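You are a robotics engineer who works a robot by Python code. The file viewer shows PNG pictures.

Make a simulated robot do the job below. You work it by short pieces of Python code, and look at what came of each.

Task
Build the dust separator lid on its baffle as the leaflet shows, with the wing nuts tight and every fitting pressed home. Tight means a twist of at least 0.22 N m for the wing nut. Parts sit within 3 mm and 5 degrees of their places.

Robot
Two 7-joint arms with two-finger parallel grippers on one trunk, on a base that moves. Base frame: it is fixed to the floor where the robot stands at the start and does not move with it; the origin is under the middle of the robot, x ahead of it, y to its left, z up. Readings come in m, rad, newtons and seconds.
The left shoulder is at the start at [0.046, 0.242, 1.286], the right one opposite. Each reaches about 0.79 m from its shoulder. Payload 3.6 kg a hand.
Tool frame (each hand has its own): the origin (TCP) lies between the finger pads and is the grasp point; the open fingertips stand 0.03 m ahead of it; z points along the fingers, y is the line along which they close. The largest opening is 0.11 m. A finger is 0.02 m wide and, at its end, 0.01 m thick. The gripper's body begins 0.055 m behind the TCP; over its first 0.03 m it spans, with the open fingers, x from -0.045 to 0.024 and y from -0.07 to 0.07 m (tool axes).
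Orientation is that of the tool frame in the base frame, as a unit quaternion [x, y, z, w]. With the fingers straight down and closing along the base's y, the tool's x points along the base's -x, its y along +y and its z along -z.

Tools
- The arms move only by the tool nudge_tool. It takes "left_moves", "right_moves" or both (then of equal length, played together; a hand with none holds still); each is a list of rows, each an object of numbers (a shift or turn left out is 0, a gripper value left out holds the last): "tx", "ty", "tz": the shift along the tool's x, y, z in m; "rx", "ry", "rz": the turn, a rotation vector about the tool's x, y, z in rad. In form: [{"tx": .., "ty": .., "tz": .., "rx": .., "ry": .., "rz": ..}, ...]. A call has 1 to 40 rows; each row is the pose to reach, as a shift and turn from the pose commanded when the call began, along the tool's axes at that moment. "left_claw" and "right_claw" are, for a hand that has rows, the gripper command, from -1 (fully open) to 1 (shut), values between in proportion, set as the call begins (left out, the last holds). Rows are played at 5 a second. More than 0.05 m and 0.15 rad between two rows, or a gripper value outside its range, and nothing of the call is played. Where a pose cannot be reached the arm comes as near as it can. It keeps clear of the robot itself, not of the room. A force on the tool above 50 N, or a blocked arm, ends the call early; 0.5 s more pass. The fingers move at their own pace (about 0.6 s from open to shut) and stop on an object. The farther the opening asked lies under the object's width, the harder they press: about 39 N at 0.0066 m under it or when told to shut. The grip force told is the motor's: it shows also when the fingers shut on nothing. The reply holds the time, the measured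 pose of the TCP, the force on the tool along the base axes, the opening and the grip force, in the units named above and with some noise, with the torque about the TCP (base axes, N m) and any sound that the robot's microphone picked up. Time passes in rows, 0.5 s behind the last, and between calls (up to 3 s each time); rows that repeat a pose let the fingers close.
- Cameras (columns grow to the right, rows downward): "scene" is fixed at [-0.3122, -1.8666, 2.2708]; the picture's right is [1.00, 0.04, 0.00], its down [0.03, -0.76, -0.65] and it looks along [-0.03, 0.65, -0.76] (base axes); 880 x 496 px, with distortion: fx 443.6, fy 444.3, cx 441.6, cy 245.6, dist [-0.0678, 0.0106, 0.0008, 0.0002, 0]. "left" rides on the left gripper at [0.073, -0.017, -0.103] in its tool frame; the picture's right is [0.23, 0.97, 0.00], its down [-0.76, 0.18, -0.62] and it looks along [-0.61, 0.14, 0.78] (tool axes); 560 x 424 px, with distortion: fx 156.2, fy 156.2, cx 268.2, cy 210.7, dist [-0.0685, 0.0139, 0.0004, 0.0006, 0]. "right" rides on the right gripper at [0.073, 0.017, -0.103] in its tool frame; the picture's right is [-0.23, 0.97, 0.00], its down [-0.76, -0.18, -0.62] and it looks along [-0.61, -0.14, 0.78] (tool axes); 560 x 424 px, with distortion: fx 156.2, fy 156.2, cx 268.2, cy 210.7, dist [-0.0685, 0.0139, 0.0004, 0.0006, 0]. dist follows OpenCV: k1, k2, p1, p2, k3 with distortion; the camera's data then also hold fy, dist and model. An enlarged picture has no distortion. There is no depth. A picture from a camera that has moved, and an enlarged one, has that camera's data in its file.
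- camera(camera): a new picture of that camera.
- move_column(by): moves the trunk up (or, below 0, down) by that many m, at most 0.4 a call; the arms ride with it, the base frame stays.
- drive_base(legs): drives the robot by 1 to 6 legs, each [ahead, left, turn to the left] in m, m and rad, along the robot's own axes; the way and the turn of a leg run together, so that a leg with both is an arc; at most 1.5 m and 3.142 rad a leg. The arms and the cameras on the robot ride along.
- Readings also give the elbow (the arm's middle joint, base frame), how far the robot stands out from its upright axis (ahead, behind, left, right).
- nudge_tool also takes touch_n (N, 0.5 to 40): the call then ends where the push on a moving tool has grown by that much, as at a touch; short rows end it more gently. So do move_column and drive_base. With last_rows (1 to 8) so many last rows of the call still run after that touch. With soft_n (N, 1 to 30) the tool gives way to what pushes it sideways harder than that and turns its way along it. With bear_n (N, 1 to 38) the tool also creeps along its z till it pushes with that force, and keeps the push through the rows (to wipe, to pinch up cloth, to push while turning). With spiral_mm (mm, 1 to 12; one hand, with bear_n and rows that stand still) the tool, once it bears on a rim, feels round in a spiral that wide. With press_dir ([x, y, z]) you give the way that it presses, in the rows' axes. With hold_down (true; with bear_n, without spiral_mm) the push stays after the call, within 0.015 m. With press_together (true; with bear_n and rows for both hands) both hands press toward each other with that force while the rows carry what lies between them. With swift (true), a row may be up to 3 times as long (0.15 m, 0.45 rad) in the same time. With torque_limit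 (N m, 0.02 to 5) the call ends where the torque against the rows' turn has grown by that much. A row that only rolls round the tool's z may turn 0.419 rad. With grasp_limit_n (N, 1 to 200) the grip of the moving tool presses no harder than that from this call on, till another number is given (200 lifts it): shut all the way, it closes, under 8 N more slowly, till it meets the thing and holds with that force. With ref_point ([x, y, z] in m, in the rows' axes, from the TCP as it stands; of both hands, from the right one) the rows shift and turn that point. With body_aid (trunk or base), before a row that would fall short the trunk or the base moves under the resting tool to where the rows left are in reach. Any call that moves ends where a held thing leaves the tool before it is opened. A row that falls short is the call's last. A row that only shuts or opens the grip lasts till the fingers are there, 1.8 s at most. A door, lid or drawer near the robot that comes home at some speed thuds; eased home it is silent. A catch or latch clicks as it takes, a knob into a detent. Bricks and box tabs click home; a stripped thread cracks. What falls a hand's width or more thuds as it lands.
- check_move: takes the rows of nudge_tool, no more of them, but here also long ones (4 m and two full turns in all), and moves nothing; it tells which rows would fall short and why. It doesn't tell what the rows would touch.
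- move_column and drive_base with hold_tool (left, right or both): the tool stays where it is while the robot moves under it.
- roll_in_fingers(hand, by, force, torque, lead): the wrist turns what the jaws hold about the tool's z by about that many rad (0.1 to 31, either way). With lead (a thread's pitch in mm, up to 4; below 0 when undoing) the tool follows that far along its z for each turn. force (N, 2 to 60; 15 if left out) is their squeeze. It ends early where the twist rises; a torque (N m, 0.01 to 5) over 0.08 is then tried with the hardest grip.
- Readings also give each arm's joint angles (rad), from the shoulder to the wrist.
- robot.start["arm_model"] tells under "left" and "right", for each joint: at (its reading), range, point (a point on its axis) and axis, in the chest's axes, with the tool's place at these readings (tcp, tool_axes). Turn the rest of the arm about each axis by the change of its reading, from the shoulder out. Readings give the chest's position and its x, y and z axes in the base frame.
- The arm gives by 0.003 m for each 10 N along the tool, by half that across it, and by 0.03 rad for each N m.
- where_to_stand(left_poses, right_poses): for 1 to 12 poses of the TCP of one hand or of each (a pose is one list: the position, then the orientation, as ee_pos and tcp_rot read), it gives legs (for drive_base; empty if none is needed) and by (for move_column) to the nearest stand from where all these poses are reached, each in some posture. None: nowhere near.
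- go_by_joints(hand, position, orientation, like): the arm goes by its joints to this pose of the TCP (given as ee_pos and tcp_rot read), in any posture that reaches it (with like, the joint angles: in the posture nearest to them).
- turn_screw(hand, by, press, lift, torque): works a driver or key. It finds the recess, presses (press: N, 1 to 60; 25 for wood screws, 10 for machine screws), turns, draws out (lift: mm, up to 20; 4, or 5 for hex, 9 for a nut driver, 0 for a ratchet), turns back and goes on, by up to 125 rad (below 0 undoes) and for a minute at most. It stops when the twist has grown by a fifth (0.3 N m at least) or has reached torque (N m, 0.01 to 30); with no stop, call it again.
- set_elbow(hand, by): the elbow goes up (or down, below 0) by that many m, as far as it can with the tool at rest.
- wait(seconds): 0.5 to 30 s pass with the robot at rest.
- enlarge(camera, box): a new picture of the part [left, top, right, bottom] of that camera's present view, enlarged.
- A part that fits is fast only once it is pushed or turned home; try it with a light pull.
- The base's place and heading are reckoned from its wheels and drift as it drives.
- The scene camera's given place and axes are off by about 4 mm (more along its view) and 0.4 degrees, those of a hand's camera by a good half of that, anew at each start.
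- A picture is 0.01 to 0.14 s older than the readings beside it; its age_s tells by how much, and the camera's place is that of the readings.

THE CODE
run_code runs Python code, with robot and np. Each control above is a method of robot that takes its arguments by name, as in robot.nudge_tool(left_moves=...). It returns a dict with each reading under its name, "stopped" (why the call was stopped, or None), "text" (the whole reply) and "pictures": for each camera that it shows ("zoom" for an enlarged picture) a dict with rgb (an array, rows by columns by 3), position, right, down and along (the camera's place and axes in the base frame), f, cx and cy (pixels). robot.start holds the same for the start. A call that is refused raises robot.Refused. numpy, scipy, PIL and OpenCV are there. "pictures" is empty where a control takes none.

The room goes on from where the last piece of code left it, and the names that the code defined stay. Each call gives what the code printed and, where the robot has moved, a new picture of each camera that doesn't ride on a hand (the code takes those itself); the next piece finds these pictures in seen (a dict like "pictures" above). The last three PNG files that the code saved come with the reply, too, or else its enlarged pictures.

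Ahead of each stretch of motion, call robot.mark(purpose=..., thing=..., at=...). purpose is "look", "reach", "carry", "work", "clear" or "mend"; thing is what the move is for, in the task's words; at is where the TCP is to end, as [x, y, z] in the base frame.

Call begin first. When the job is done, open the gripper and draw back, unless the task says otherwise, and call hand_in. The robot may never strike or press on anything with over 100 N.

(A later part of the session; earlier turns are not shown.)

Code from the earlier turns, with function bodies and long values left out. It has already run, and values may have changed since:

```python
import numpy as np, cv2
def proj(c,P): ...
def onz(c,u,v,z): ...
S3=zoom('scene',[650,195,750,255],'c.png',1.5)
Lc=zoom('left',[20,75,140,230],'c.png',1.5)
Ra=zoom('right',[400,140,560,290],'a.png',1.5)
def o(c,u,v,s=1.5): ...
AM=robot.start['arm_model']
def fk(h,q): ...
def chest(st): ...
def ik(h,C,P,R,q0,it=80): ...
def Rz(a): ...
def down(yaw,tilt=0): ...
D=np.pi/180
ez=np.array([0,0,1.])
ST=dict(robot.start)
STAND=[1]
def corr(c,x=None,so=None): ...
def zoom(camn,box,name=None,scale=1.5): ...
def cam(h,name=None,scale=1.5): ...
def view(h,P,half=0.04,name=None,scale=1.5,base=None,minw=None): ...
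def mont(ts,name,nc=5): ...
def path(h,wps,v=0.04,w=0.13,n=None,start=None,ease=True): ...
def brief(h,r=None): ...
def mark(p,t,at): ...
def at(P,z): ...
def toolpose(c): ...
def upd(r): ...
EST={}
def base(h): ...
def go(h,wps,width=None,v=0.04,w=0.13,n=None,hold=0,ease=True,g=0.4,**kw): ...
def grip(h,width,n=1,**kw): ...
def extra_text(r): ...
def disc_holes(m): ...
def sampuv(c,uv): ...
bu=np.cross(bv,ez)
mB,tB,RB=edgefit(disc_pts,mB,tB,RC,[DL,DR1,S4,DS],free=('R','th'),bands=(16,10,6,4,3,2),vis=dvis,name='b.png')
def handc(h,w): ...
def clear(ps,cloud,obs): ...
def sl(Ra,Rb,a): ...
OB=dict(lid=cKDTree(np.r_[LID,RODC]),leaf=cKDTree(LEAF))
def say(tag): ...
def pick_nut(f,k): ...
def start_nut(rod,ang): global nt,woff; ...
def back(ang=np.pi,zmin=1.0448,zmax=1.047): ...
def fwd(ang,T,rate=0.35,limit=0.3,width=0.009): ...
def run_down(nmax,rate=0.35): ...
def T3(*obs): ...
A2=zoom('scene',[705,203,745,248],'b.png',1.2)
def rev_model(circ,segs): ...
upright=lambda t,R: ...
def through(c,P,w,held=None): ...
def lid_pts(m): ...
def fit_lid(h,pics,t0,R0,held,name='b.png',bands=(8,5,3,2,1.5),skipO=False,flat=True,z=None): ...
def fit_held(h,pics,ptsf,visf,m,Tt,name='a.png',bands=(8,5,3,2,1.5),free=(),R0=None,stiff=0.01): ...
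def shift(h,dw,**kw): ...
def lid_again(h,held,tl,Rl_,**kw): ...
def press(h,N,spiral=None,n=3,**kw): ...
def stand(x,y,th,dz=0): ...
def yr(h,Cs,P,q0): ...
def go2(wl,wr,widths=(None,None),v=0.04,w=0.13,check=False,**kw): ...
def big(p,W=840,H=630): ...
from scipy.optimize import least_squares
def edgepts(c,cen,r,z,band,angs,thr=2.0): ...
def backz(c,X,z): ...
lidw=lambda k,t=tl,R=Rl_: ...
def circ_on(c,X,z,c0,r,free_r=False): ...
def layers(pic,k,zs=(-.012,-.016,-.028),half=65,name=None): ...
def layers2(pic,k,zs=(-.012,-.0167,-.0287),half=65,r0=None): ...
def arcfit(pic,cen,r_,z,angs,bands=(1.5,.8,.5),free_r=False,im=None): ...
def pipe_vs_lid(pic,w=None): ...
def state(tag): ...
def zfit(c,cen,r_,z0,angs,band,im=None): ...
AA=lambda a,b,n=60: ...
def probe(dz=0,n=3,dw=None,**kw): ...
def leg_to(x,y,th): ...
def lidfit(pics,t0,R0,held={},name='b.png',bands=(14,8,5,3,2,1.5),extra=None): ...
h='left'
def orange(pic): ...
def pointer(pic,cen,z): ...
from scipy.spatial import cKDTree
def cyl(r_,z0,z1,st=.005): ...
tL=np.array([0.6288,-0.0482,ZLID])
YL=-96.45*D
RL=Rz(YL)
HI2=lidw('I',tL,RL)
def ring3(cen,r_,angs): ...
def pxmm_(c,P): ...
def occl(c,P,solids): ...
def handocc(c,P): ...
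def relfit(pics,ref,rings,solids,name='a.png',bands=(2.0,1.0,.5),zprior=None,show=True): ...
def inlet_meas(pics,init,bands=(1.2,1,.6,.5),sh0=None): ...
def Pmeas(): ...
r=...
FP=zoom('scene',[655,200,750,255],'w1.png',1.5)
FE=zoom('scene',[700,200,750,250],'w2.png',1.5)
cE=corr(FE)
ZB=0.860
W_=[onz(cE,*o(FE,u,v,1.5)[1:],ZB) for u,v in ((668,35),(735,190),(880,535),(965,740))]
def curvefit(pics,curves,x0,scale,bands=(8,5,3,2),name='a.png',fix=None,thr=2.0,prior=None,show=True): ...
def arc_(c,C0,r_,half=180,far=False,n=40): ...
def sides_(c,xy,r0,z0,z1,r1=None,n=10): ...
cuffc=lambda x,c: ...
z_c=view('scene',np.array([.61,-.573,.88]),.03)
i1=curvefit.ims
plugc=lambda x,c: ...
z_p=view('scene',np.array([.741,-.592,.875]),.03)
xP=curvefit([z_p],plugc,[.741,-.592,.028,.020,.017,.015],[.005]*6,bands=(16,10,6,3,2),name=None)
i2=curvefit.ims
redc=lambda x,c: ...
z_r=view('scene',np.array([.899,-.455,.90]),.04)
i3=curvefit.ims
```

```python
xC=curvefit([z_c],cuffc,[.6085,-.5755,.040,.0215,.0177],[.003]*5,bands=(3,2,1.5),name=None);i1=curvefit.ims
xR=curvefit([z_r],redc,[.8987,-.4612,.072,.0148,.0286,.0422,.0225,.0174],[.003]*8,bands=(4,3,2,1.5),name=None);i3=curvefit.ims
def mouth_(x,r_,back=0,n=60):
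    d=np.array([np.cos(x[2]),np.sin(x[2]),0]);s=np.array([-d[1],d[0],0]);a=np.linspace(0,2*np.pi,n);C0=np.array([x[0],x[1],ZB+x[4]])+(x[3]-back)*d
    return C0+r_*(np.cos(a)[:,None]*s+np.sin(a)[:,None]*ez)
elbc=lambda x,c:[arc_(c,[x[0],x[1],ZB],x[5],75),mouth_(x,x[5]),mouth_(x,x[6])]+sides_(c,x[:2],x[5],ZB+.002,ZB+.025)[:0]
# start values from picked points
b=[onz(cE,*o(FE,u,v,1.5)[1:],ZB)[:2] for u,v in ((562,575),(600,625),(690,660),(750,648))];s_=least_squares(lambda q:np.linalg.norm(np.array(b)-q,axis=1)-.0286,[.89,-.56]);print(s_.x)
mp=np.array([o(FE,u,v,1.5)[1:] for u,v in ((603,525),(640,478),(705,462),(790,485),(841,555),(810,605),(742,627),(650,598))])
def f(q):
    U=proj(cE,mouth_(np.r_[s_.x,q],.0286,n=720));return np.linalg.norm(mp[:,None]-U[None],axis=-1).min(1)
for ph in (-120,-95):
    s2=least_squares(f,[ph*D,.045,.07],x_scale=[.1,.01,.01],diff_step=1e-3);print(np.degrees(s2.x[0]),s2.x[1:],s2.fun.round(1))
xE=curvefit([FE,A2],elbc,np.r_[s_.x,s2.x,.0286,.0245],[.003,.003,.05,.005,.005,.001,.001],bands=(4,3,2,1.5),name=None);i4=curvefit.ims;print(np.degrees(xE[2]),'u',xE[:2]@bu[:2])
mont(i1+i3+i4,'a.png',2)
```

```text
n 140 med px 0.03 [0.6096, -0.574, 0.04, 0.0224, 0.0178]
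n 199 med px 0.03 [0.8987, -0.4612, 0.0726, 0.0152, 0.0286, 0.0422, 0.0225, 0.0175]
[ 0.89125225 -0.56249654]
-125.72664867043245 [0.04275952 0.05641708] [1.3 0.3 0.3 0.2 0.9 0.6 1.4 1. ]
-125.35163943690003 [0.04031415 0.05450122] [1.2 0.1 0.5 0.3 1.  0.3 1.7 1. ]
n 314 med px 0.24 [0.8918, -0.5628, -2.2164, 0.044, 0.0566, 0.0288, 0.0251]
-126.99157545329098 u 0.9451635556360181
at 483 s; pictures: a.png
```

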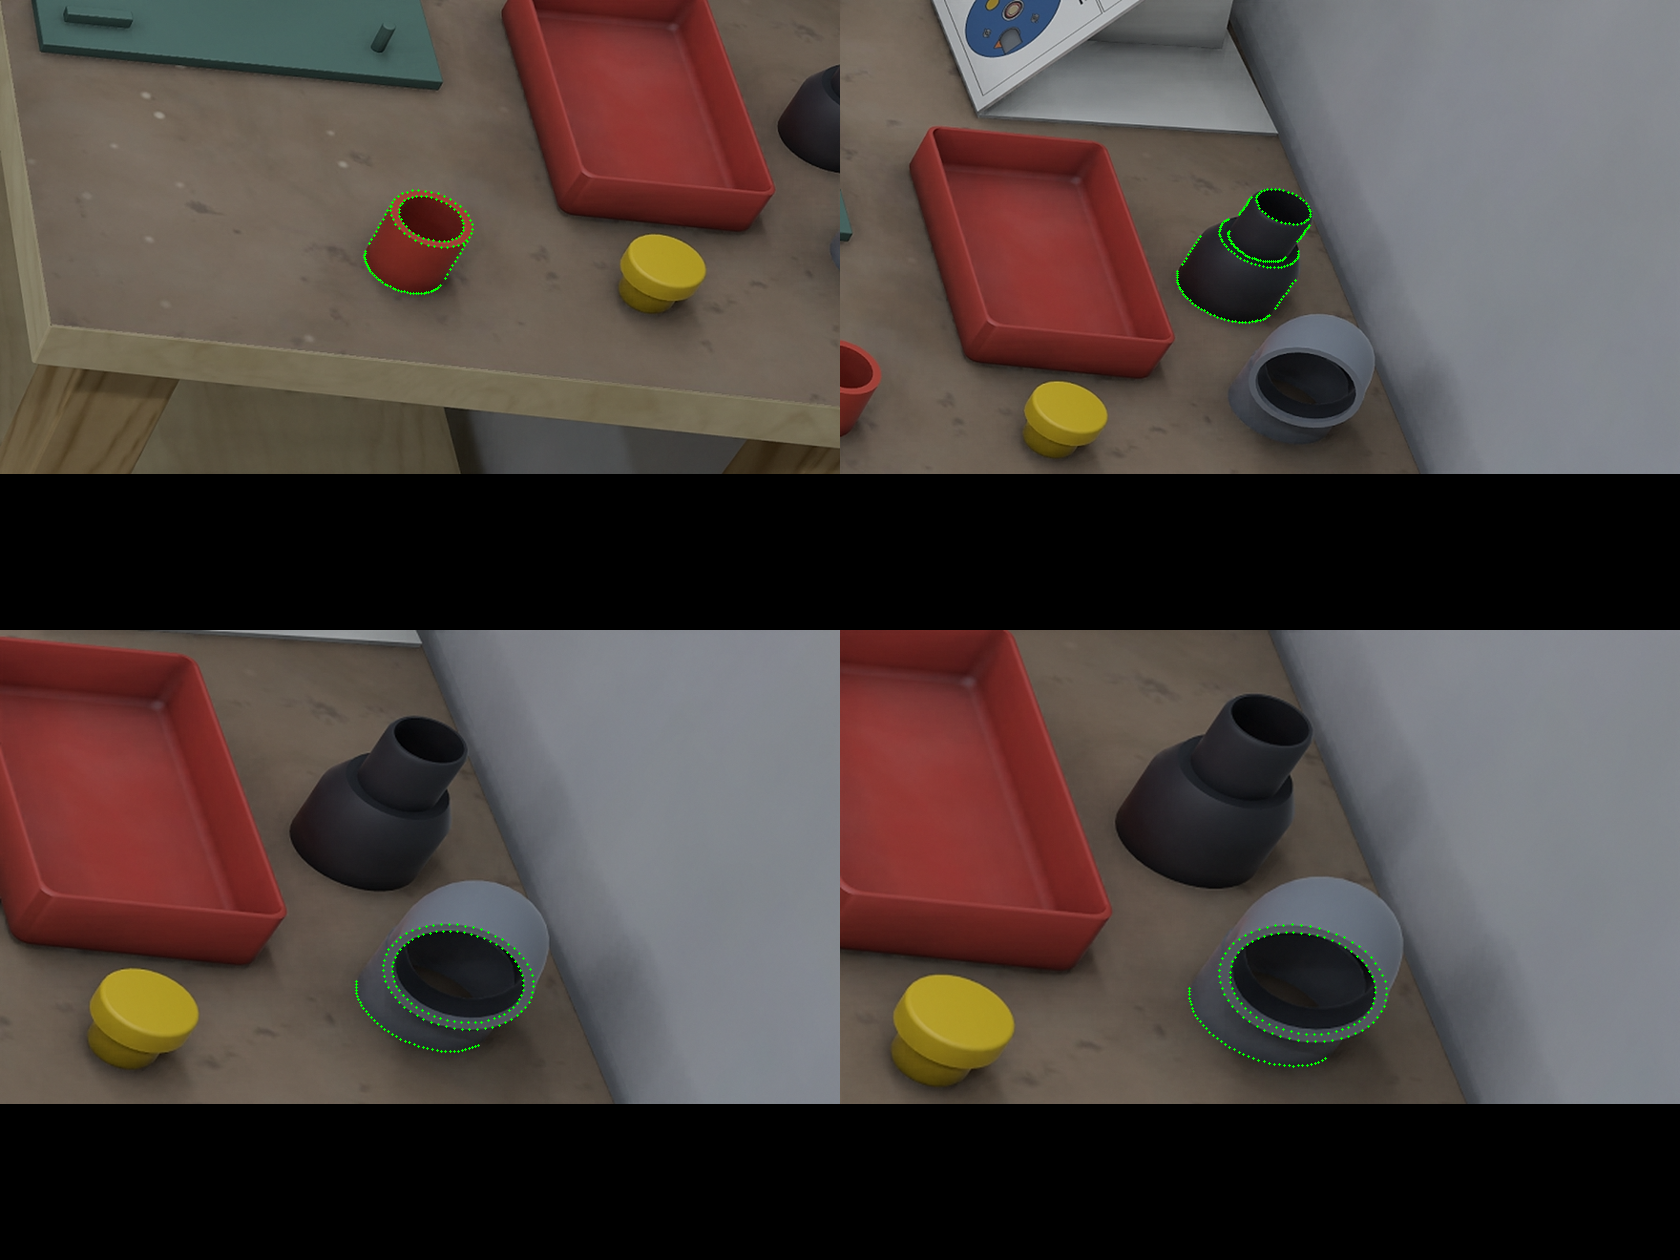

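```python
PP=np.array([.7412,-.5945,.911]);PR=np.array([.8987,-.4612,.934]);PC=np.array([.6096,-.574,.90]);HP=lidw('P',tL,RL)
def elb_tcp(b,phi,z0,along=.0155,hh=.048): return np.array([b[0]+along*np.cos(phi),b[1]+along*np.sin(phi),z0+hh])
def keyposes(pit):
    return [('plug',PP,down(50*D)),('plugP',at(HP,1.04),down(70*D)),('red',PR,down(-6*D)),('redO',at(tL,1.10),down(50*D)),('redO+',at(tL,1.17),down(50*D)),
      ('elb',elb_tcp(xE,xE[2],ZB),down(xE[2]+np.pi,pit*D)),('elbI+',elb_tcp(HI2,YL,1.085),down(YL+np.pi,pit*D)),('elbI',elb_tcp(HI2,YL,1.025),down(YL+np.pi,pit*D)),('cuff',PC,down(20*D)),('cuffO+',at(tL,1.17),down(50*D))]
print(down(0,45*D).round(2))
def basecl(x,y,th):
    pts=[np.array([x,y])+.275*np.array([np.cos(th+a),np.sin(th+a)]) for a in (60*D,-60*D)]+[np.array([x,y])+.195*np.array([np.cos(th),np.sin(th)])]
    return .505-max(p@bu[:2] for p in pts)
S_r=np.array(AM['right']['point'][1]);res=[]
for th in (20,30,40,50,60):
  for x in np.arange(.10,.27,.02):
    for y in np.arange(-.40,-.12,.02):
      for dz in (0,-.05,-.1,-.15):
        bc=basecl(x,y,th*D)
        if bc<.03: continue
        C=stand(x,y,th*D,dz);sh=C[0]+C[1]@S_r;ds=[np.linalg.norm(P-.19*R[:,2]-sh) for n,P,R in keyposes(40)]
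        res.append((min(.585-max(ds),min(ds)-.255),th,round(x,2),round(y,2),dz,round(bc,3),np.round(ds,2).tolist(),sh.round(3).tolist()))
res.sort(reverse=True)
for dz in (0,-.05,-.1,-.15):
    for th in (20,30,40,50,60): print([a for a in res if a[4]==dz and a[1]==th][0])
```

```text
[[-0.71  0.    0.71]
 [ 0.    1.    0.  ]
 [-0.71  0.   -0.71]]
(np.float64(0.00827757393731765), 20, np.float64(0.22), np.float64(-0.24), 0, np.float64(0.034), [0.46, 0.54, 0.58, 0.49, 0.5, 0.56, 0.29, 0.3, 0.35, 0.5], [0.345, -0.451, 1.286])
(np.float64(0.00706926942135333), 30, np.float64(0.2), np.float64(-0.24), 0, np.float64(0.03), [0.46, 0.51, 0.56, 0.46, 0.47, 0.56, 0.26, 0.27, 0.35, 0.47], [0.36, -0.426, 1.286])
(np.float64(0.012864852167120966), 40, np.float64(0.16), np.float64(-0.3), 0, np.float64(0.048), [0.45, 0.54, 0.57, 0.49, 0.5, 0.56, 0.29, 0.3, 0.35, 0.5], [0.35, -0.456, 1.286])
(np.float64(0.028640524400868173), 50, np.float64(0.16), np.float64(-0.36), 0, np.float64(0.034), [0.43, 0.56, 0.55, 0.5, 0.51, 0.53, 0.29, 0.3, 0.32, 0.51], [0.374, -0.48, 1.286])
(np.float64(0.026834386903155316), 60, np.float64(0.14), np.float64(-0.4), 0, np.float64(0.051), [0.43, 0.56, 0.55, 0.5, 0.51, 0.53, 0.29, 0.3, 0.32, 0.51], [0.372, -0.481, 1.286])
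(np.float64(0.03312889329281299), 20, np.float64(0.22), np.float64(-0.26), -0.05, np.float64(0.031), [0.42, 0.55, 0.55, 0.5, 0.51, 0.53, 0.29, 0.29, 0.31, 0.51], [0.361, -0.466, 1.236])
(np.float64(0.02937855757455954), 30, np.float64(0.18), np.float64(-0.28), -0.05, np.float64(0.046), [0.43, 0.54, 0.56, 0.5, 0.51, 0.53, 0.29, 0.29, 0.32, 0.51], [0.354, -0.458, 1.236])
(np.float64(0.031391928099324284), 40, np.float64(0.16), np.float64(-0.32), -0.05, np.float64(0.046), [0.42, 0.54, 0.55, 0.5, 0.51, 0.52, 0.29, 0.29, 0.31, 0.51], [0.363, -0.465, 1.236])
(np.float64(0.03173342520691669), 50, np.float64(0.14), np.float64(-0.36), -0.05, np.float64(0.054), [0.42, 0.55, 0.55, 0.5, 0.51, 0.52, 0.29, 0.29, 0.3, 0.51], [0.365, -0.468, 1.236])
(np.float64(0.034564994165311724), 60, np.float64(0.12), np.float64(-0.4), -0.05, np.float64(0.071), [0.42, 0.55, 0.55, 0.5, 0.51, 0.53, 0.29, 0.29, 0.31, 0.51], [0.36, -0.467, 1.236])
(np.float64(0.033900146455383307), 20, np.float64(0.2), np.float64(-0.26), -0.1, np.float64(0.051), [0.42, 0.54, 0.55, 0.5, 0.52, 0.52, 0.3, 0.29, 0.29, 0.52], [0.356, -0.46, 1.185])
(np.float64(0.031483592710007446), 30, np.float64(0.16), np.float64(-0.28), -0.1, np.float64(0.066), [0.43, 0.54, 0.55, 0.5, 0.52, 0.53, 0.3, 0.29, 0.3, 0.52], [0.349, -0.45, 1.185])
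(np.float64(0.030887097870614832), 40, np.float64(0.14), np.float64(-0.32), -0.1, np.float64(0.066), [0.42, 0.54, 0.55, 0.5, 0.52, 0.52, 0.3, 0.29, 0.3, 0.52], [0.355, -0.455, 1.185])
(np.float64(0.03119337942185224), 50, np.float64(0.12), np.float64(-0.36), -0.1, np.float64(0.074), [0.42, 0.54, 0.55, 0.5, 0.52, 0.52, 0.3, 0.29, 0.3, 0.52], [0.355, -0.455, 1.185])
(np.float64(0.03121170901374326), 60, np.float64(0.1), np.float64(-0.4), -0.1, np.float64(0.091), [0.43, 0.54, 0.55, 0.5, 0.52, 0.53, 0.3, 0.29, 0.3, 0.52], [0.348, -0.453, 1.185])
(np.float64(0.0326862883315614), 20, np.float64(0.18), np.float64(-0.26), -0.15, np.float64(0.071), [0.42, 0.55, 0.55, 0.52, 0.54, 0.51, 0.32, 0.3, 0.29, 0.54], [0.352, -0.454, 1.135])
(np.float64(0.028779959669890443), 30, np.float64(0.14), np.float64(-0.28), -0.15, np.float64(0.086), [0.43, 0.54, 0.56, 0.51, 0.54, 0.53, 0.32, 0.3, 0.3, 0.54], [0.343, -0.442, 1.135])
(np.float64(0.033848939034712866), 40, np.float64(0.12), np.float64(-0.32), -0.15, np.float64(0.086), [0.42, 0.54, 0.55, 0.51, 0.54, 0.52, 0.32, 0.29, 0.3, 0.54], [0.348, -0.444, 1.135])
(np.float64(0.03187385165969048), 50, np.float64(0.1), np.float64(-0.36), -0.15, np.float64(0.094), [0.42, 0.54, 0.55, 0.51, 0.54, 0.52, 0.32, 0.3, 0.3, 0.54], [0.346, -0.443, 1.135])
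(np.float64(0.030089582225852896), 60, np.float64(0.1), np.float64(-0.4), -0.15, np.float64(0.091), [0.42, 0.53, 0.54, 0.5, 0.53, 0.52, 0.31, 0.29, 0.29, 0.53], [0.357, -0.439, 1.135])
at 483 s; pictures: none, as the robot has not moved
```

```python
def follow(h,C,seq,q,pr=True):
    p,R,_,_=fk(h,q);cur=(C[0]+C[1]@p,C[1]@R);worst=0;rg=np.array(AM[h]['range'])
    for n,P,R in seq:
        ps=path(h,[(P,R)],start=cur,ease=False);em=0;mm=9
        for a,b in ps:
            q,e,el=ik(h,C,a,b,q,it=25);em=max(em,e);mm=min(mm,np.minimum(q-rg[:,0],rg[:,1]-q).min())
        cur=(P,R)
        if pr: print('%-7s e %.4f lim %.2f'%(n,em,mm),q.round(2),el.round(2))
    return q
def seq3(yp=60,yP=80,yO=60,yc=40,pit=40):
    Re=down(xE[2]+np.pi,pit*D);Ri=down(YL+np.pi,pit*D)
    return [('plug+',at(PP,1.0),down(yp*D)),('plug',PP,down(yp*D)),('up',at(PP,1.0),down(yp*D)),('mid',np.array([.64,-.25,1.13]),down(70*D)),('P+',at(HP,1.11),down(yP*D)),('P',at(HP,1.04),down(yP*D)),('P+',at(HP,1.11),down(yP*D)),
     ('mid',np.array([.72,-.25,1.13]),down(30*D)),('red+',at(PR,1.0),down(-6*D)),('red',PR,down(-6*D)),('up',at(PR,1.02),down(-6*D)),('mid',np.array([.72,-.25,1.17]),down(30*D)),('O+',at(tL,1.17),down(yO*D)),('O',at(tL,1.10),down(yO*D)),('O+',at(tL,1.17),down(yO*D)),
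     ('mid',np.array([.72,-.35,1.13]),down(55*D,20*D)),('elb+',elb_tcp(xE,xE[2],ZB+.08),Re),('elb',elb_tcp(xE,xE[2],ZB),Re),('up',elb_tcp(xE,xE[2],ZB+.08),Re),('mid',np.array([.70,-.33,1.13]),down(70*D,pit*D)),('I+',elb_tcp(HI2,YL,1.085),Ri),('I',elb_tcp(HI2,YL,1.025),Ri),('I+',elb_tcp(HI2,YL,1.085),Ri),
     ('mid',np.array([.63,-.33,1.10]),down(60*D,20*D)),('cuff+',at(PC,.96),down(yc*D)),('cuff',PC,down(yc*D)),('up',at(PC,.98),down(yc*D)),('mid',np.array([.68,-.3,1.17]),down(50*D)),('O+',at(tL,1.19),down(yO*D)),('O',at(tL,1.11),down(yO*D))]
qr=np.array(ST['right_joint angles'])
for st_ in ((0.15,-0.37,52*D,0),):
    print(st_,basecl(*st_[:3]));follow('right',stand(*st_),seq3(),qr)
```

```text
(0.15, -0.37, 0.9075712110370514, 0) 0.04272660879856144
plug+   e 0.0001 lim 0.17 [ 1.07  2.02 -1.59  1.88  1.97 -1.16  0.01] [ 0.54 -0.74  1.35]
plug    e 0.0000 lim 0.60 [ 0.82  1.83 -1.64  1.74  1.86 -0.79 -0.07] [ 0.59 -0.7   1.32]
up      e 0.0000 lim 0.54 [ 0.81  2.03 -1.44  1.88  2.02 -1.02 -0.06] [ 0.55 -0.72  1.37]
mid     e 0.0001 lim 0.32 [ 1.53  1.16 -1.32  2.06  2.33 -2.13  1.32] [ 0.68 -0.53  1.28]
P+      e 0.0000 lim 0.53 [ 1.61  0.21 -1.44  0.97  2.15 -2.03  0.94] [ 0.59 -0.26  1.28]
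P       e 0.0000 lim 0.60 [ 1.46  0.2  -1.4   0.95  1.97 -1.92  0.86] [ 0.58 -0.26  1.23]
P+      e 0.0000 lim 0.61 [ 1.58  0.21 -1.38  0.97  2.12 -2.08  0.96] [ 0.59 -0.26  1.27]
mid     e 0.0001 lim 0.58 [ 1.73  1.17 -1.58  1.78  2.29 -2.    1.66] [ 0.68 -0.54  1.3 ]
red+    e 0.0000 lim 0.63 [ 1.12  1.38 -1.25  1.12  2.05 -1.62  1.22] [ 0.65 -0.6   1.25]
red     e 0.0000 lim 0.85 [ 0.92  1.28 -1.14  1.    1.98 -1.47  1.11] [ 0.66 -0.59  1.22]
up      e 0.0000 lim 0.82 [ 1.    1.38 -1.03  1.14  2.04 -1.73  1.28] [ 0.65 -0.61  1.25]
mid     e 0.0000 lim 0.45 [ 1.81  1.15 -1.55  1.76  2.41 -2.14  1.74] [ 0.68 -0.53  1.31]
O+      e 0.0001 lim 0.46 [ 1.79  0.5  -1.57  1.31  2.37 -2.06  1.37] [ 0.64 -0.34  1.33]
O       e 0.0000 lim 0.58 [ 1.64  0.52 -1.55  1.34  2.19 -1.94  1.31] [ 0.65 -0.34  1.29]
O+      e 0.0001 lim 0.50 [ 1.78  0.5  -1.55  1.31  2.36 -2.07  1.37] [ 0.64 -0.34  1.33]
mid     e 0.0001 lim 0.31 [ 1.48  1.7  -1.34  2.2   1.92 -1.55  0.93] [ 0.61 -0.68  1.29]
elb+    e 0.0001 lim 0.35 [ 1.9   1.96 -2.2   1.36  2.37 -0.76 -0.78] [ 0.55 -0.74  1.25]
elb     e 0.0000 lim 0.04 [ 2.62  2.18 -2.53  1.17  2.   -1.   -0.75] [ 0.53 -0.7   1.14]
up      e 0.0001 lim 0.16 [ 2.29  2.09 -2.27  1.36  2.07 -1.01 -0.57] [ 0.53 -0.73  1.19]
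mid     e 0.0000 lim 0.19 [ 1.25  1.88 -1.29  2.33  1.66 -0.85  0.44] [ 0.57 -0.72  1.32]
I+      e 0.0000 lim 0.12 [ 1.28  1.12 -1.19  2.32  1.46 -1.35  1.05] [ 0.67 -0.53  1.24]
I       e 0.0000 lim 0.21 [ 1.12  1.12 -1.23  2.29  1.23 -1.22  1.02] [ 0.67 -0.53  1.21]
I+      e 0.0000 lim 0.20 [ 1.27  1.12 -1.18  2.32  1.46 -1.36  1.05] [ 0.67 -0.53  1.24]
mid     e 0.0001 lim 0.02 [ 1.22  1.67 -1.2   2.49  1.75 -1.47  1.16] [ 0.62 -0.67  1.3 ]
cuff+   e 0.0227 lim 0.02 [ 0.59  2.09 -1.58  2.33  1.35 -0.65  0.83] [ 0.55 -0.71  1.4 ]
cuff    e 0.0000 lim 0.24 [ 0.46  1.9  -1.58  2.2   1.06 -0.56  1.06] [ 0.59 -0.69  1.35]
up      e 0.0001 lim 0.15 [ 0.33  2.17 -1.39  2.36  1.35 -0.49  0.82] [ 0.56 -0.68  1.44]
mid     e 0.0001 lim 0.10 [-0.33  2.07  0.38  2.02  2.42 -1.56  1.09] [ 0.63 -0.58  1.42]
O+      e 0.0866 lim 0.02 [-1.13  2.55  1.26  1.31  2.5  -1.85  1.22] [ 0.65 -0.37  1.38]
O       e 0.1037 lim 0.02 [-1.13  2.55  1.09  1.36  2.39 -1.56  1.1 ] [ 0.65 -0.37  1.37]
at 483 s; pictures: none, as the robot has not moved
```

```python
for st_ in ((0.21,-0.255,20*D,-.07),(0.175,-0.275,30*D,-.07)):
    print(st_,basecl(*st_[:3]));follow('right',stand(*st_),seq3(yp=50,yc=20,pit=38),qr)
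```

```text
(0.21, -0.255, 0.3490658503988659, -0.07) 0.04195005121177281
plug+   e 0.0001 lim 0.40 [ 1.41  1.57 -1.38  1.85  2.11 -1.8   0.33] [ 0.49 -0.74  1.21]
plug    e 0.0000 lim 0.68 [ 1.13  1.5  -1.35  1.78  1.89 -1.48  0.2 ] [ 0.51 -0.73  1.19]
up      e 0.0000 lim 0.66 [ 1.25  1.57 -1.21  1.85  2.11 -1.81  0.33] [ 0.49 -0.74  1.21]
mid     e 0.0001 lim 0.34 [ 2.05  0.68 -1.64  2.03  2.52 -1.94  1.1 ] [ 0.65 -0.54  1.31]
P+      e 0.0001 lim 0.15 [ 1.85 -0.25 -1.49  1.06  2.39 -2.07  0.98] [ 0.59 -0.26  1.27]
P       e 0.0001 lim 0.16 [ 1.69 -0.24 -1.53  1.11  2.2  -1.97  0.95] [ 0.6  -0.26  1.22]
P+      e 0.0001 lim 0.15 [ 1.83 -0.26 -1.47  1.06  2.38 -2.09  1.  ] [ 0.59 -0.26  1.26]
mid     e 0.0001 lim 0.28 [ 2.01  0.66 -1.67  1.74  2.49 -1.99  1.56] [ 0.65 -0.53  1.3 ]
red+    e 0.0001 lim 0.42 [ 1.54  0.88 -1.4   1.1   2.09 -1.93  1.29] [ 0.64 -0.59  1.19]
red     e 0.0000 lim 0.85 [ 1.36  0.84 -1.29  1.04  1.93 -1.81  1.21] [ 0.64 -0.58  1.15]
up      e 0.0000 lim 0.77 [ 1.52  0.87 -1.29  1.1   2.09 -2.05  1.35] [ 0.64 -0.59  1.19]
mid     e 0.0001 lim 0.25 [ 2.09  0.64 -1.67  1.69  2.61 -2.07  1.58] [ 0.64 -0.53  1.32]
O+      e 0.0001 lim 0.25 [ 2.01  0.02 -1.54  1.3   2.59 -2.08  1.32] [ 0.63 -0.33  1.32]
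O       e 0.0001 lim 0.37 [ 1.86  0.04 -1.56  1.39  2.39 -1.98  1.32] [ 0.64 -0.34  1.27]
O+      e 0.0001 lim 0.28 [ 2.01  0.02 -1.53  1.3   2.58 -2.1   1.33] [ 0.63 -0.33  1.32]
mid     e 0.0001 lim 0.34 [ 1.81  1.17 -1.39  2.13  2.19 -1.77  0.91] [ 0.59 -0.67  1.24]
elb+    e 0.0000 lim 0.41 [ 1.07  1.39 -1.09  1.34  2.28 -1.09 -0.55] [ 0.53 -0.72  1.18]
elb     e 0.0000 lim 0.60 [ 0.76  1.27 -0.86  1.22  2.22 -1.   -0.7 ] [ 0.54 -0.7   1.14]
up      e 0.0000 lim 0.68 [ 0.74  1.33 -0.64  1.34  2.18 -1.2  -0.47] [ 0.53 -0.72  1.16]
mid     e 0.0000 lim 0.26 [ 1.07  1.21 -0.62  2.26  2.05 -1.58  0.55] [ 0.56 -0.69  1.16]
I+      e 0.0000 lim 0.16 [ 1.55  0.61 -1.16  2.31  1.82 -1.58  1.04] [ 0.66 -0.51  1.19]
I       e 0.0000 lim 0.18 [ 1.38  0.63 -1.23  2.34  1.6  -1.52  0.99] [ 0.66 -0.52  1.15]
I+      e 0.0000 lim 0.18 [ 1.56  0.62 -1.19  2.31  1.81 -1.56  1.04] [ 0.66 -0.52  1.19]
mid     e 0.0001 lim 0.06 [ 1.68  1.18 -1.3   2.45  2.13 -1.75  1.12] [ 0.59 -0.67  1.22]
cuff+   e 0.0157 lim 0.02 [ 1.06  1.86 -1.32  2.35  1.84 -1.42  0.94] [ 0.42 -0.76  1.26]
cuff    e 0.0000 lim 0.19 [ 0.89  1.77 -1.37  2.28  1.61 -1.22  0.95] [ 0.45 -0.76  1.24]
up      e 0.0000 lim 0.15 [ 0.95  1.9  -1.17  2.37  1.92 -1.43  0.93] [ 0.41 -0.76  1.27]
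mid     e 0.0001 lim 0.12 [ 2.16  0.82 -1.69  1.94  2.65 -2.05  1.29] [ 0.63 -0.58  1.32]
O+      e 0.0001 lim 0.21 [ 2.06  0.01 -1.54  1.26  2.64 -2.12  1.32] [ 0.62 -0.33  1.33]
O       e 0.0001 lim 0.33 [ 1.88  0.04 -1.56  1.39  2.42 -1.99  1.32] [ 0.64 -0.34  1.28]
(0.175, -0.275, 0.5235987755982988, -0.07) 0.0514071221739012
plug+   e 0.0001 lim 0.34 [ 1.3   1.75 -1.33  1.83  2.12 -1.7   0.25] [ 0.49 -0.73  1.23]
plug    e 0.0000 lim 0.70 [ 1.07  1.68 -1.38  1.76  1.93 -1.34  0.12] [ 0.51 -0.72  1.22]
up      e 0.0000 lim 0.68 [ 1.13  1.76 -1.19  1.83  2.13 -1.65  0.23] [ 0.49 -0.73  1.24]
mid     e 0.0001 lim 0.33 [ 2.05  0.88 -1.66  2.04  2.53 -2.    1.13] [ 0.65 -0.54  1.29]
P+      e 0.0001 lim 0.35 [ 1.84 -0.05 -1.51  1.11  2.39 -2.07  1.  ] [ 0.6  -0.26  1.26]
P       e 0.0001 lim 0.36 [ 1.69 -0.03 -1.53  1.16  2.2  -1.97  0.97] [ 0.6  -0.26  1.22]
P+      e 0.0001 lim 0.35 [ 1.82 -0.05 -1.49  1.11  2.38 -2.1   1.02] [ 0.6  -0.26  1.26]
mid     e 0.0001 lim 0.37 [ 2.03  0.85 -1.71  1.75  2.5  -2.03  1.58] [ 0.65 -0.53  1.29]
red+    e 0.0001 lim 0.42 [ 1.51  1.06 -1.37  1.08  2.09 -1.92  1.27] [ 0.64 -0.58  1.19]
red     e 0.0000 lim 0.84 [ 1.32  1.01 -1.25  1.03  1.96 -1.78  1.17] [ 0.64 -0.58  1.16]
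up      e 0.0000 lim 0.77 [ 1.48  1.05 -1.24  1.09  2.09 -2.04  1.33] [ 0.64 -0.58  1.19]
mid     e 0.0001 lim 0.25 [ 2.12  0.83 -1.72  1.7   2.61 -2.12  1.6 ] [ 0.64 -0.53  1.31]
O+      e 0.0001 lim 0.25 [ 2.01  0.21 -1.59  1.34  2.59 -2.09  1.33] [ 0.63 -0.33  1.32]
O       e 0.0001 lim 0.37 [ 1.86  0.24 -1.59  1.43  2.39 -1.98  1.32] [ 0.64 -0.34  1.27]
O+      e 0.0001 lim 0.28 [ 2.01  0.21 -1.57  1.34  2.58 -2.1   1.34] [ 0.63 -0.33  1.31]
mid     e 0.0001 lim 0.34 [ 1.84  1.37 -1.41  2.13  2.2  -1.79  0.9 ] [ 0.58 -0.66  1.23]
elb+    e 0.0000 lim 0.41 [ 1.29  1.58 -1.44  1.31  2.45 -0.99 -0.69] [ 0.53 -0.71  1.21]
elb     e 0.0000 lim 0.29 [ 0.91  1.47 -1.25  1.19  2.58 -0.83 -0.94] [ 0.55 -0.69  1.18]
up      e 0.0001 lim 0.36 [ 0.95  1.58 -1.11  1.31  2.46 -0.99 -0.69] [ 0.53 -0.71  1.21]
mid     e 0.0001 lim 0.26 [ 1.13  1.52 -0.76  2.25  2.06 -1.32  0.41] [ 0.55 -0.7   1.21]
I+      e 0.0000 lim 0.15 [ 1.49  0.81 -1.09  2.33  1.83 -1.61  1.03] [ 0.66 -0.51  1.18]
I       e 0.0000 lim 0.16 [ 1.32  0.83 -1.14  2.35  1.62 -1.52  0.97] [ 0.65 -0.52  1.14]
I+      e 0.0000 lim 0.17 [ 1.51  0.81 -1.11  2.33  1.83 -1.59  1.03] [ 0.66 -0.51  1.19]
mid     e 0.0001 lim 0.06 [ 1.58  1.39 -1.19  2.45  2.14 -1.77  1.1 ] [ 0.58 -0.67  1.22]
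cuff+   e 0.0116 lim 0.02 [ 1.01  2.04 -1.38  2.33  1.83 -1.25  0.86] [ 0.43 -0.75  1.29]
cuff    e 0.0000 lim 0.21 [ 0.86  1.92 -1.46  2.26  1.6  -1.04  0.9 ] [ 0.46 -0.74  1.28]
up      e 0.0000 lim 0.17 [ 0.89  2.1  -1.25  2.35  1.91 -1.22  0.82] [ 0.42 -0.74  1.32]
mid     e 0.0001 lim 0.13 [-0.49  2.27  0.82  1.95  2.65 -1.73  0.99] [ 0.59 -0.57  1.38]
O+      e 0.2444 lim 0.02 [-1.02  2.55  1.45  1.44  2.64 -1.98  1.3 ] [ 0.65 -0.46  1.33]
O       e 0.2349 lim 0.02 [-1.13  2.55  1.41  1.54  2.44 -1.82  1.27] [ 0.66 -0.45  1.3 ]
at 483 s; pictures: none, as the robot has not moved
```

```python
S3_=(0.215,-0.25,20*D);DZ=-.05
def to_now(P,R,S=S3_,dz=DZ):
    x0,y0,t0=ST['robot x, y, heading'];Rr=Rz(t0-S[2]);return np.array([x0,y0,-dz])+Rr@(np.array(P)-[S[0],S[1],0]),Rr@R
Ll=to_now([.44,.19,1.12],down(-50*D,55*D));Rr_=to_now([.715,-.585,1.0],down(45*D));print(Ll[0],Rr_[0])
pl0,Rl0=base('left');pr0,Rr0=base('right')
wl=[(at(pl0,1.10),Rl0),(np.array([.61,-.075,1.16]),sl(Rl0,Ll[1],.2)),Ll];wr=[Rr_]
txt,pl_,pr_=go2(wl,wr,check=True);print(txt,len(pl_))
OB['inlet']=cKDTree(np.r_[cyl(.025,0,.045),cyl(.033,0,.005)]+HI2)
print(clear(pl_[4:],handc('left',.064),OB),clear(pr_,handc('right',.056),OB))
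def arcposes(lg,P,R,n=20):
    x0,y0,t0=ST['robot x, y, heading'];out=[]
    for s in np.linspace(0,1,n):
        a=lg[2]*s;V=np.eye(2) if abs(a)<1e-9 else np.array([[np.sin(a),-(1-np.cos(a))],[1-np.cos(a),np.sin(a)]])/a;d=Rz(t0)@np.r_[V@np.array(lg[:2])*s,0]
        out.append((np.array([x0,y0,0])+d+Rz(a)@(P-[x0,y0,0]),Rz(a)@R,(x0+d[0],y0+d[1],t0+a)))
    return out
lg=leg_to(*S3_);al=arcposes(lg,*Ll);ar=arcposes(lg,*Rr_)
print(lg,clear([a[:2] for a in al],handc('left',.064),OB),clear([a[:2] for a in ar],handc('right',.056),OB),min(basecl(*a[2]) for a in al),np.round([a[0] for a in ar[::5]],2))
follow('left',chest(ST),[('a',*w) for w in wl],np.array(ST['left_joint angles']));follow('right',chest(ST),[('a',*w) for w in wr],qr)
```

```text
[0.72068632 0.15378988 1.17      ] [ 0.25020774 -0.52067279  1.05      ]
every row is in reach 11
{'lid': 0.074, 'leaf': 0.184, 'rack': 0.205, 'white': 0.076, 'nuts': 0.107, 'inlet': 0.101} {'lid': 0.193, 'leaf': 0.428, 'rack': 0.502, 'white': 0.271, 'nuts': 0.244, 'inlet': 0.191}
[0.025764370820749095, -0.3431626738753758, 0.9500658503988659] {'lid': 0.144, 'leaf': 0.184, 'rack': 0.205, 'white': 0.195, 'nuts': 0.151, 'inlet': 0.274} {'lid': 0.324, 'leaf': 0.272, 'rack': 0.678, 'white': 0.431, 'nuts': 0.356, 'inlet': 0.365} 0.03749382166913923 [[ 0.25 -0.52  1.05]
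 [ 0.36 -0.58  1.05]
 [ 0.49 -0.61  1.05]
 [ 0.62 -0.61  1.05]]
a       e 0.0000 lim 0.71 [ 1.57  0.31 -1.54  1.79  2.15 -1.95  0.47] [0.69 0.14 1.28]
a       e 0.0000 lim 0.51 [ 1.67  0.62 -1.45  2.01  2.21 -1.8   0.38] [0.71 0.23 1.31]
a       e 0.0001 lim 0.10 [ 1.26  1.72 -1.31  2.05  2.76 -1.1  -0.94] [0.57 0.52 1.31]
a       e 0.0001 lim 0.39 [ 1.27  1.54 -1.39  1.88  2.01 -1.68  0.42] [-0.02 -0.42  1.29]
at 483 s; pictures: scene
```

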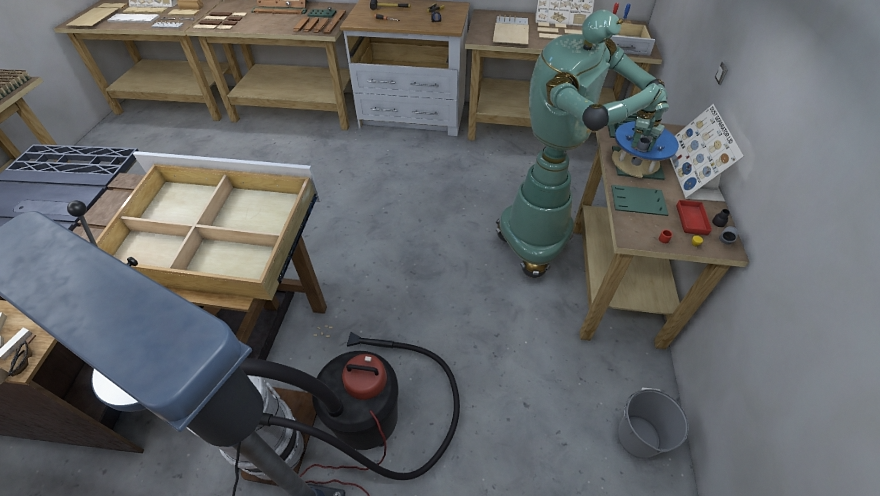

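```python
mark('clear','grey inlet pipe',Ll[0])
r=go2(wl,wr,widths=(None,0.062))
mark('reach','yellow plug',[.715,-.585,1.0])
r=upd(robot.drive_base(legs=[leg_to(*S3_)]));EST.clear();STAND[0]=3;extra_text(r);print(r['robot x, y, heading'],r.get('stopped'))
r=upd(robot.move_column(by=DZ));EST.clear();extra_text(r);brief('left');brief('right');print(r['chest position'])
cl=cam('left','w1.png');cr=cam('right','w2.png')
```

```text
left t 485.7 p [0.7224 0.1558 1.1733] z [-0.202 -0.792 -0.576] yaw -104.3 w 0.0645 grip 0.0 F [-0.5, -0.4, 0.3] M [-0.01, 0.0, -0.02] q [-0.02  1.    0.47  2.05  2.51 -1.81 -0.25]
right t 485.7 p [ 0.2504 -0.5199  1.0495] z [ 0.001  0.003 -1.   ] yaw -9.4 w 0.0622 grip 0.1 F [0.3, 0.2, -0.2] M [-0.02, 0.02, -0.01] q [ 1.52  1.54 -1.65  1.88  2.01 -1.66  0.41]
[0.2106, -0.2573, 0.337] None
left t 490.0 p [0.4384 0.1853 1.1234] z [ 0.521 -0.632 -0.574] yaw -50.3 w 0.0645 grip 0.0 F [-0.2, 0.3, -0.1] M [0.01, 0.02, -0.02] q [-0.21  1.13  0.56  2.08  2.53 -1.62 -0.4 ]
right t 490.0 p [ 0.7086 -0.595   1.0005] z [-0.     0.002 -1.   ] yaw 44.6 w 0.0622 grip 0.1 F [0.7, 0.3, 0.0] M [-0.02, 0.0, -0.02] q [ 1.45  1.57 -1.56  1.92  2.   -1.65  0.41]
[0.2434, -0.2471, 1.2545]
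at 490 s; pictures: scene, w1.png, w2.png
```

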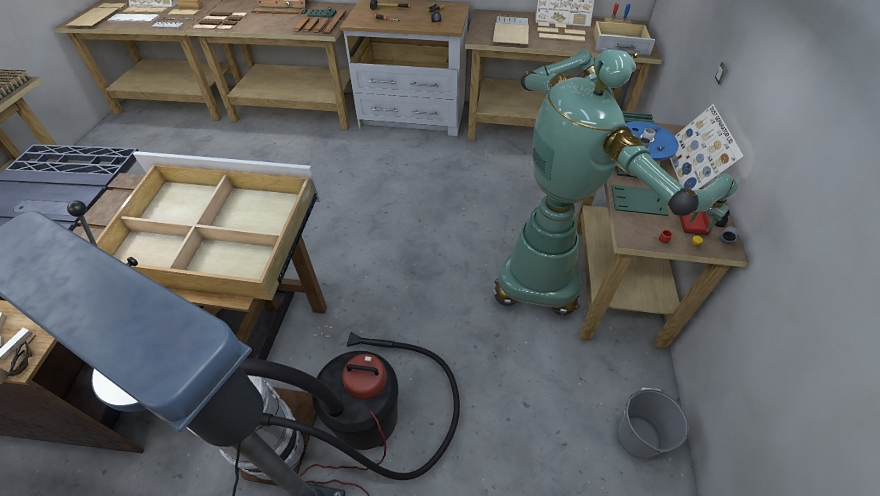

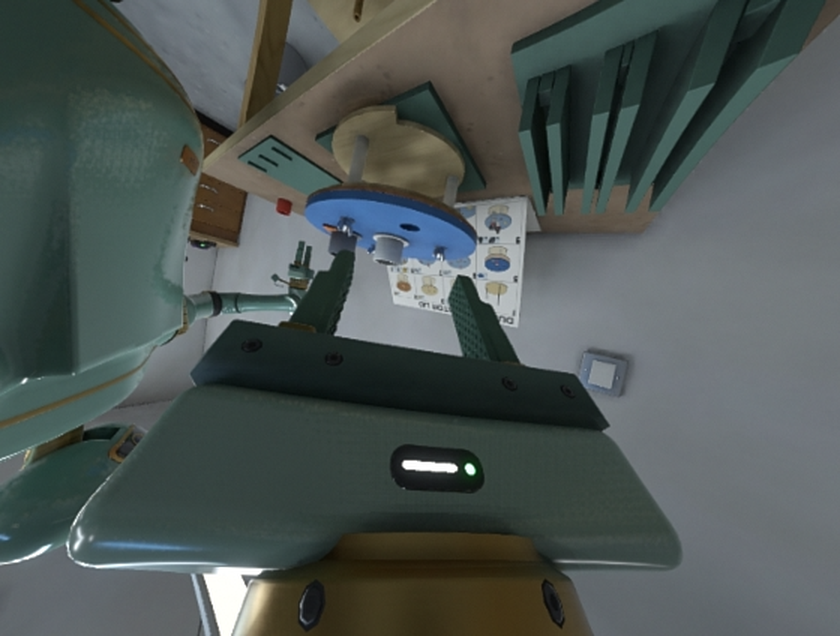

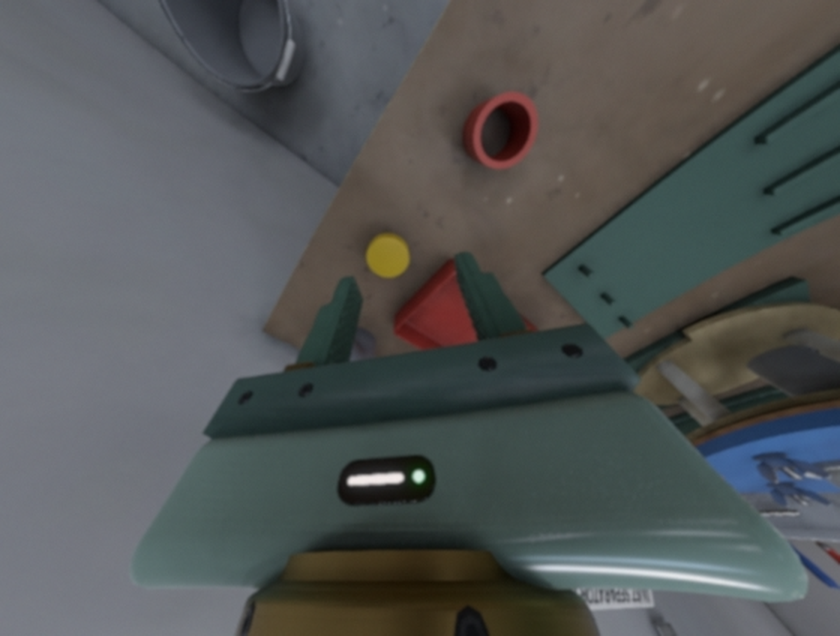

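```python
h='right'
zp=view(h,at(PP,.885),.035);zc=view(h,at(PC,.885),.04)
plugt=lambda x,c:[arc_(c,[x[0],x[1],x[2]],x[3]),arc_(c,[x[0],x[1],x[2]-.0112],x[3],60)]
xp3=curvefit([zp],plugt,[xP[0],xP[1],ZB+xP[2],.0207],[.01,.01,.0005,.0005],bands=(30,20,10,5,3,2),name=None);i1=curvefit.ims
cufft=lambda x,c:[arc_(c,[x[0],x[1],x[2]],.0224),arc_(c,[x[0],x[1],x[2]],.0178),arc_(c,[x[0],x[1],x[2]-.04],.0178,60,far=True)]
xc3=curvefit([zc],cufft,[xC[0]+xp3[0]-xP[0],xC[1]+xp3[1]-xP[1],.90],[.01,.01,.0005],bands=(10,5,3,2),name=None);i2=curvefit.ims
print('drift',(xp3[:2]-xP[:2])*1e3,(xc3[:2]-xC[:2])*1e3)
zl=view('left',at(tL,1.01),.17);mont(i1+i2+[cv2.resize(zl['rgb'],(840,630))],'a.png',2)
```

```text
n 80 med px 0.24 [0.7361, -0.5966, 0.8908, 0.0207]
n 120 med px 0.24 [0.605, -0.5755, 0.8998]
drift [-5.11214654 -2.01302876] [-4.54341841 -1.55268556]
at 490 s; pictures: a.png
```

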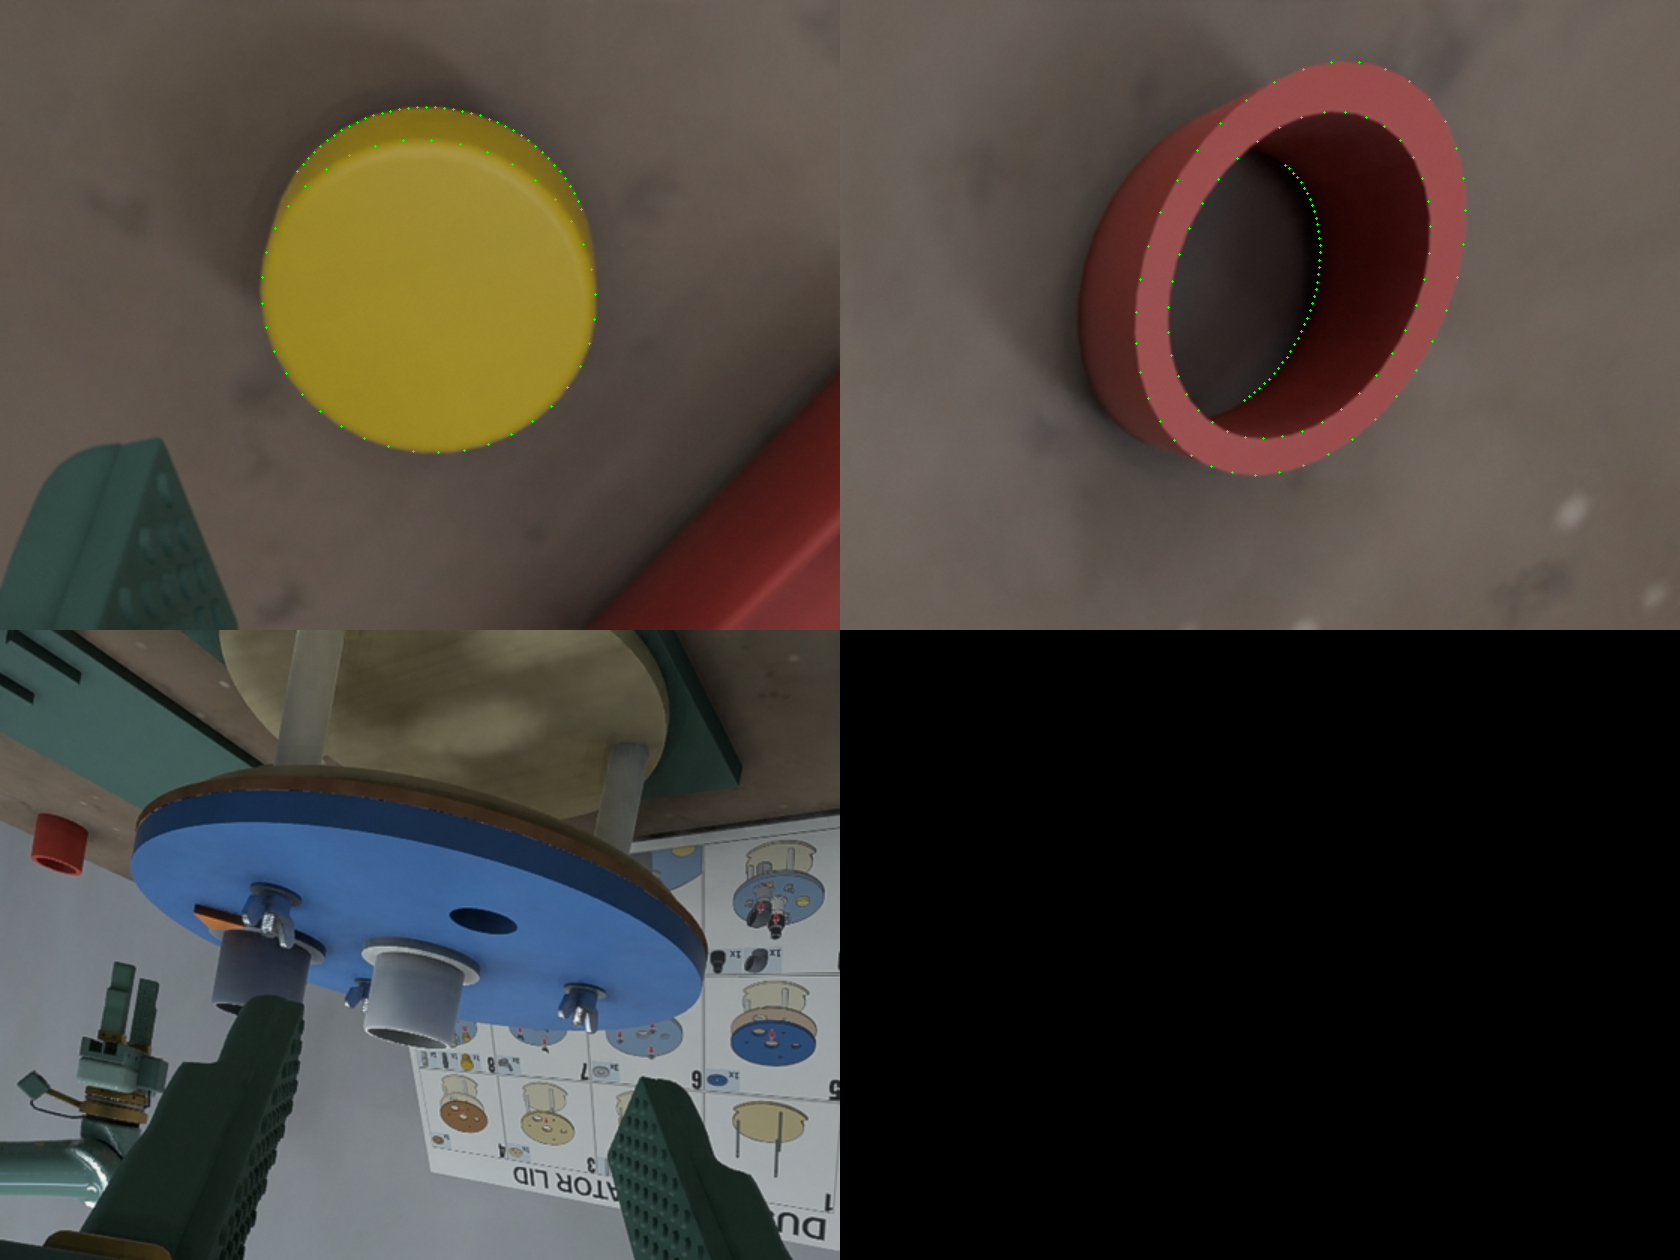

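```python
c_=corr(zp);print('tray rim',(onz(c_,*o(zp,800,560,1.5)[1:],.892)-xp3[:3]).round(3),(onz(c_,*o(zp,700,520,1.5)[1:],.862)-xp3[:3]).round(3))
zl2=view('left',at(tL,1.02),.10)
t3,R3=lidfit([zl,zl2],tL+[-.004,-.002,0],RL,name='b.png',extra=[(*disc_holes(mB)['I'][0],.046,.028)]+[(*disc_holes(mB)[k][0],.022,.02) for k in 'ABC'])
pc,Rc=toolpose(zp);tgt=base(h)[0]+(np.array([xp3[0],xp3[1],.9113])-pc)
mark('reach','yellow plug',tgt)
r=go(h,[(at(tgt,.945),down(50*D)),(at(tgt,.925),down(50*D))],width=.057,v=.03)
zp=view(h,at(xp3,.885),.035)
xq=curvefit([zp],plugt,xp3,[.005,.005,.002,.0001],bands=(14,8,5,3,2),name='a.png');pc,Rc=toolpose(zp);print('top in tool',(Rc.T@(xq[:3]-pc)*1e3).round(1))
```

```text
tray rim [0.005 0.061 0.001] [ 0.021  0.058 -0.029]
fit n [119, 79] med px 0.22
lid [ 0.6291 -0.0493  1.0102] n [0.0068 0.0034 1.    ] yaw -96.37
right t 491.8 p [ 0.7384 -0.5958  0.9235] z [ 0.001  0.003 -1.   ] yaw 50.0 w 0.0573 grip 0.1 F [-0.1, 0.0, -0.1] M [-0.04, 0.01, 0.0] q [ 1.31  1.43 -1.62  1.71  1.86 -1.4   0.17]
n 80 med px 0.22 [0.7389, -0.5952, 0.8861, 0.0214]
top in tool [-0.   0.2 37.1]
at 492 s; pictures: scene, b.png, a.png
```

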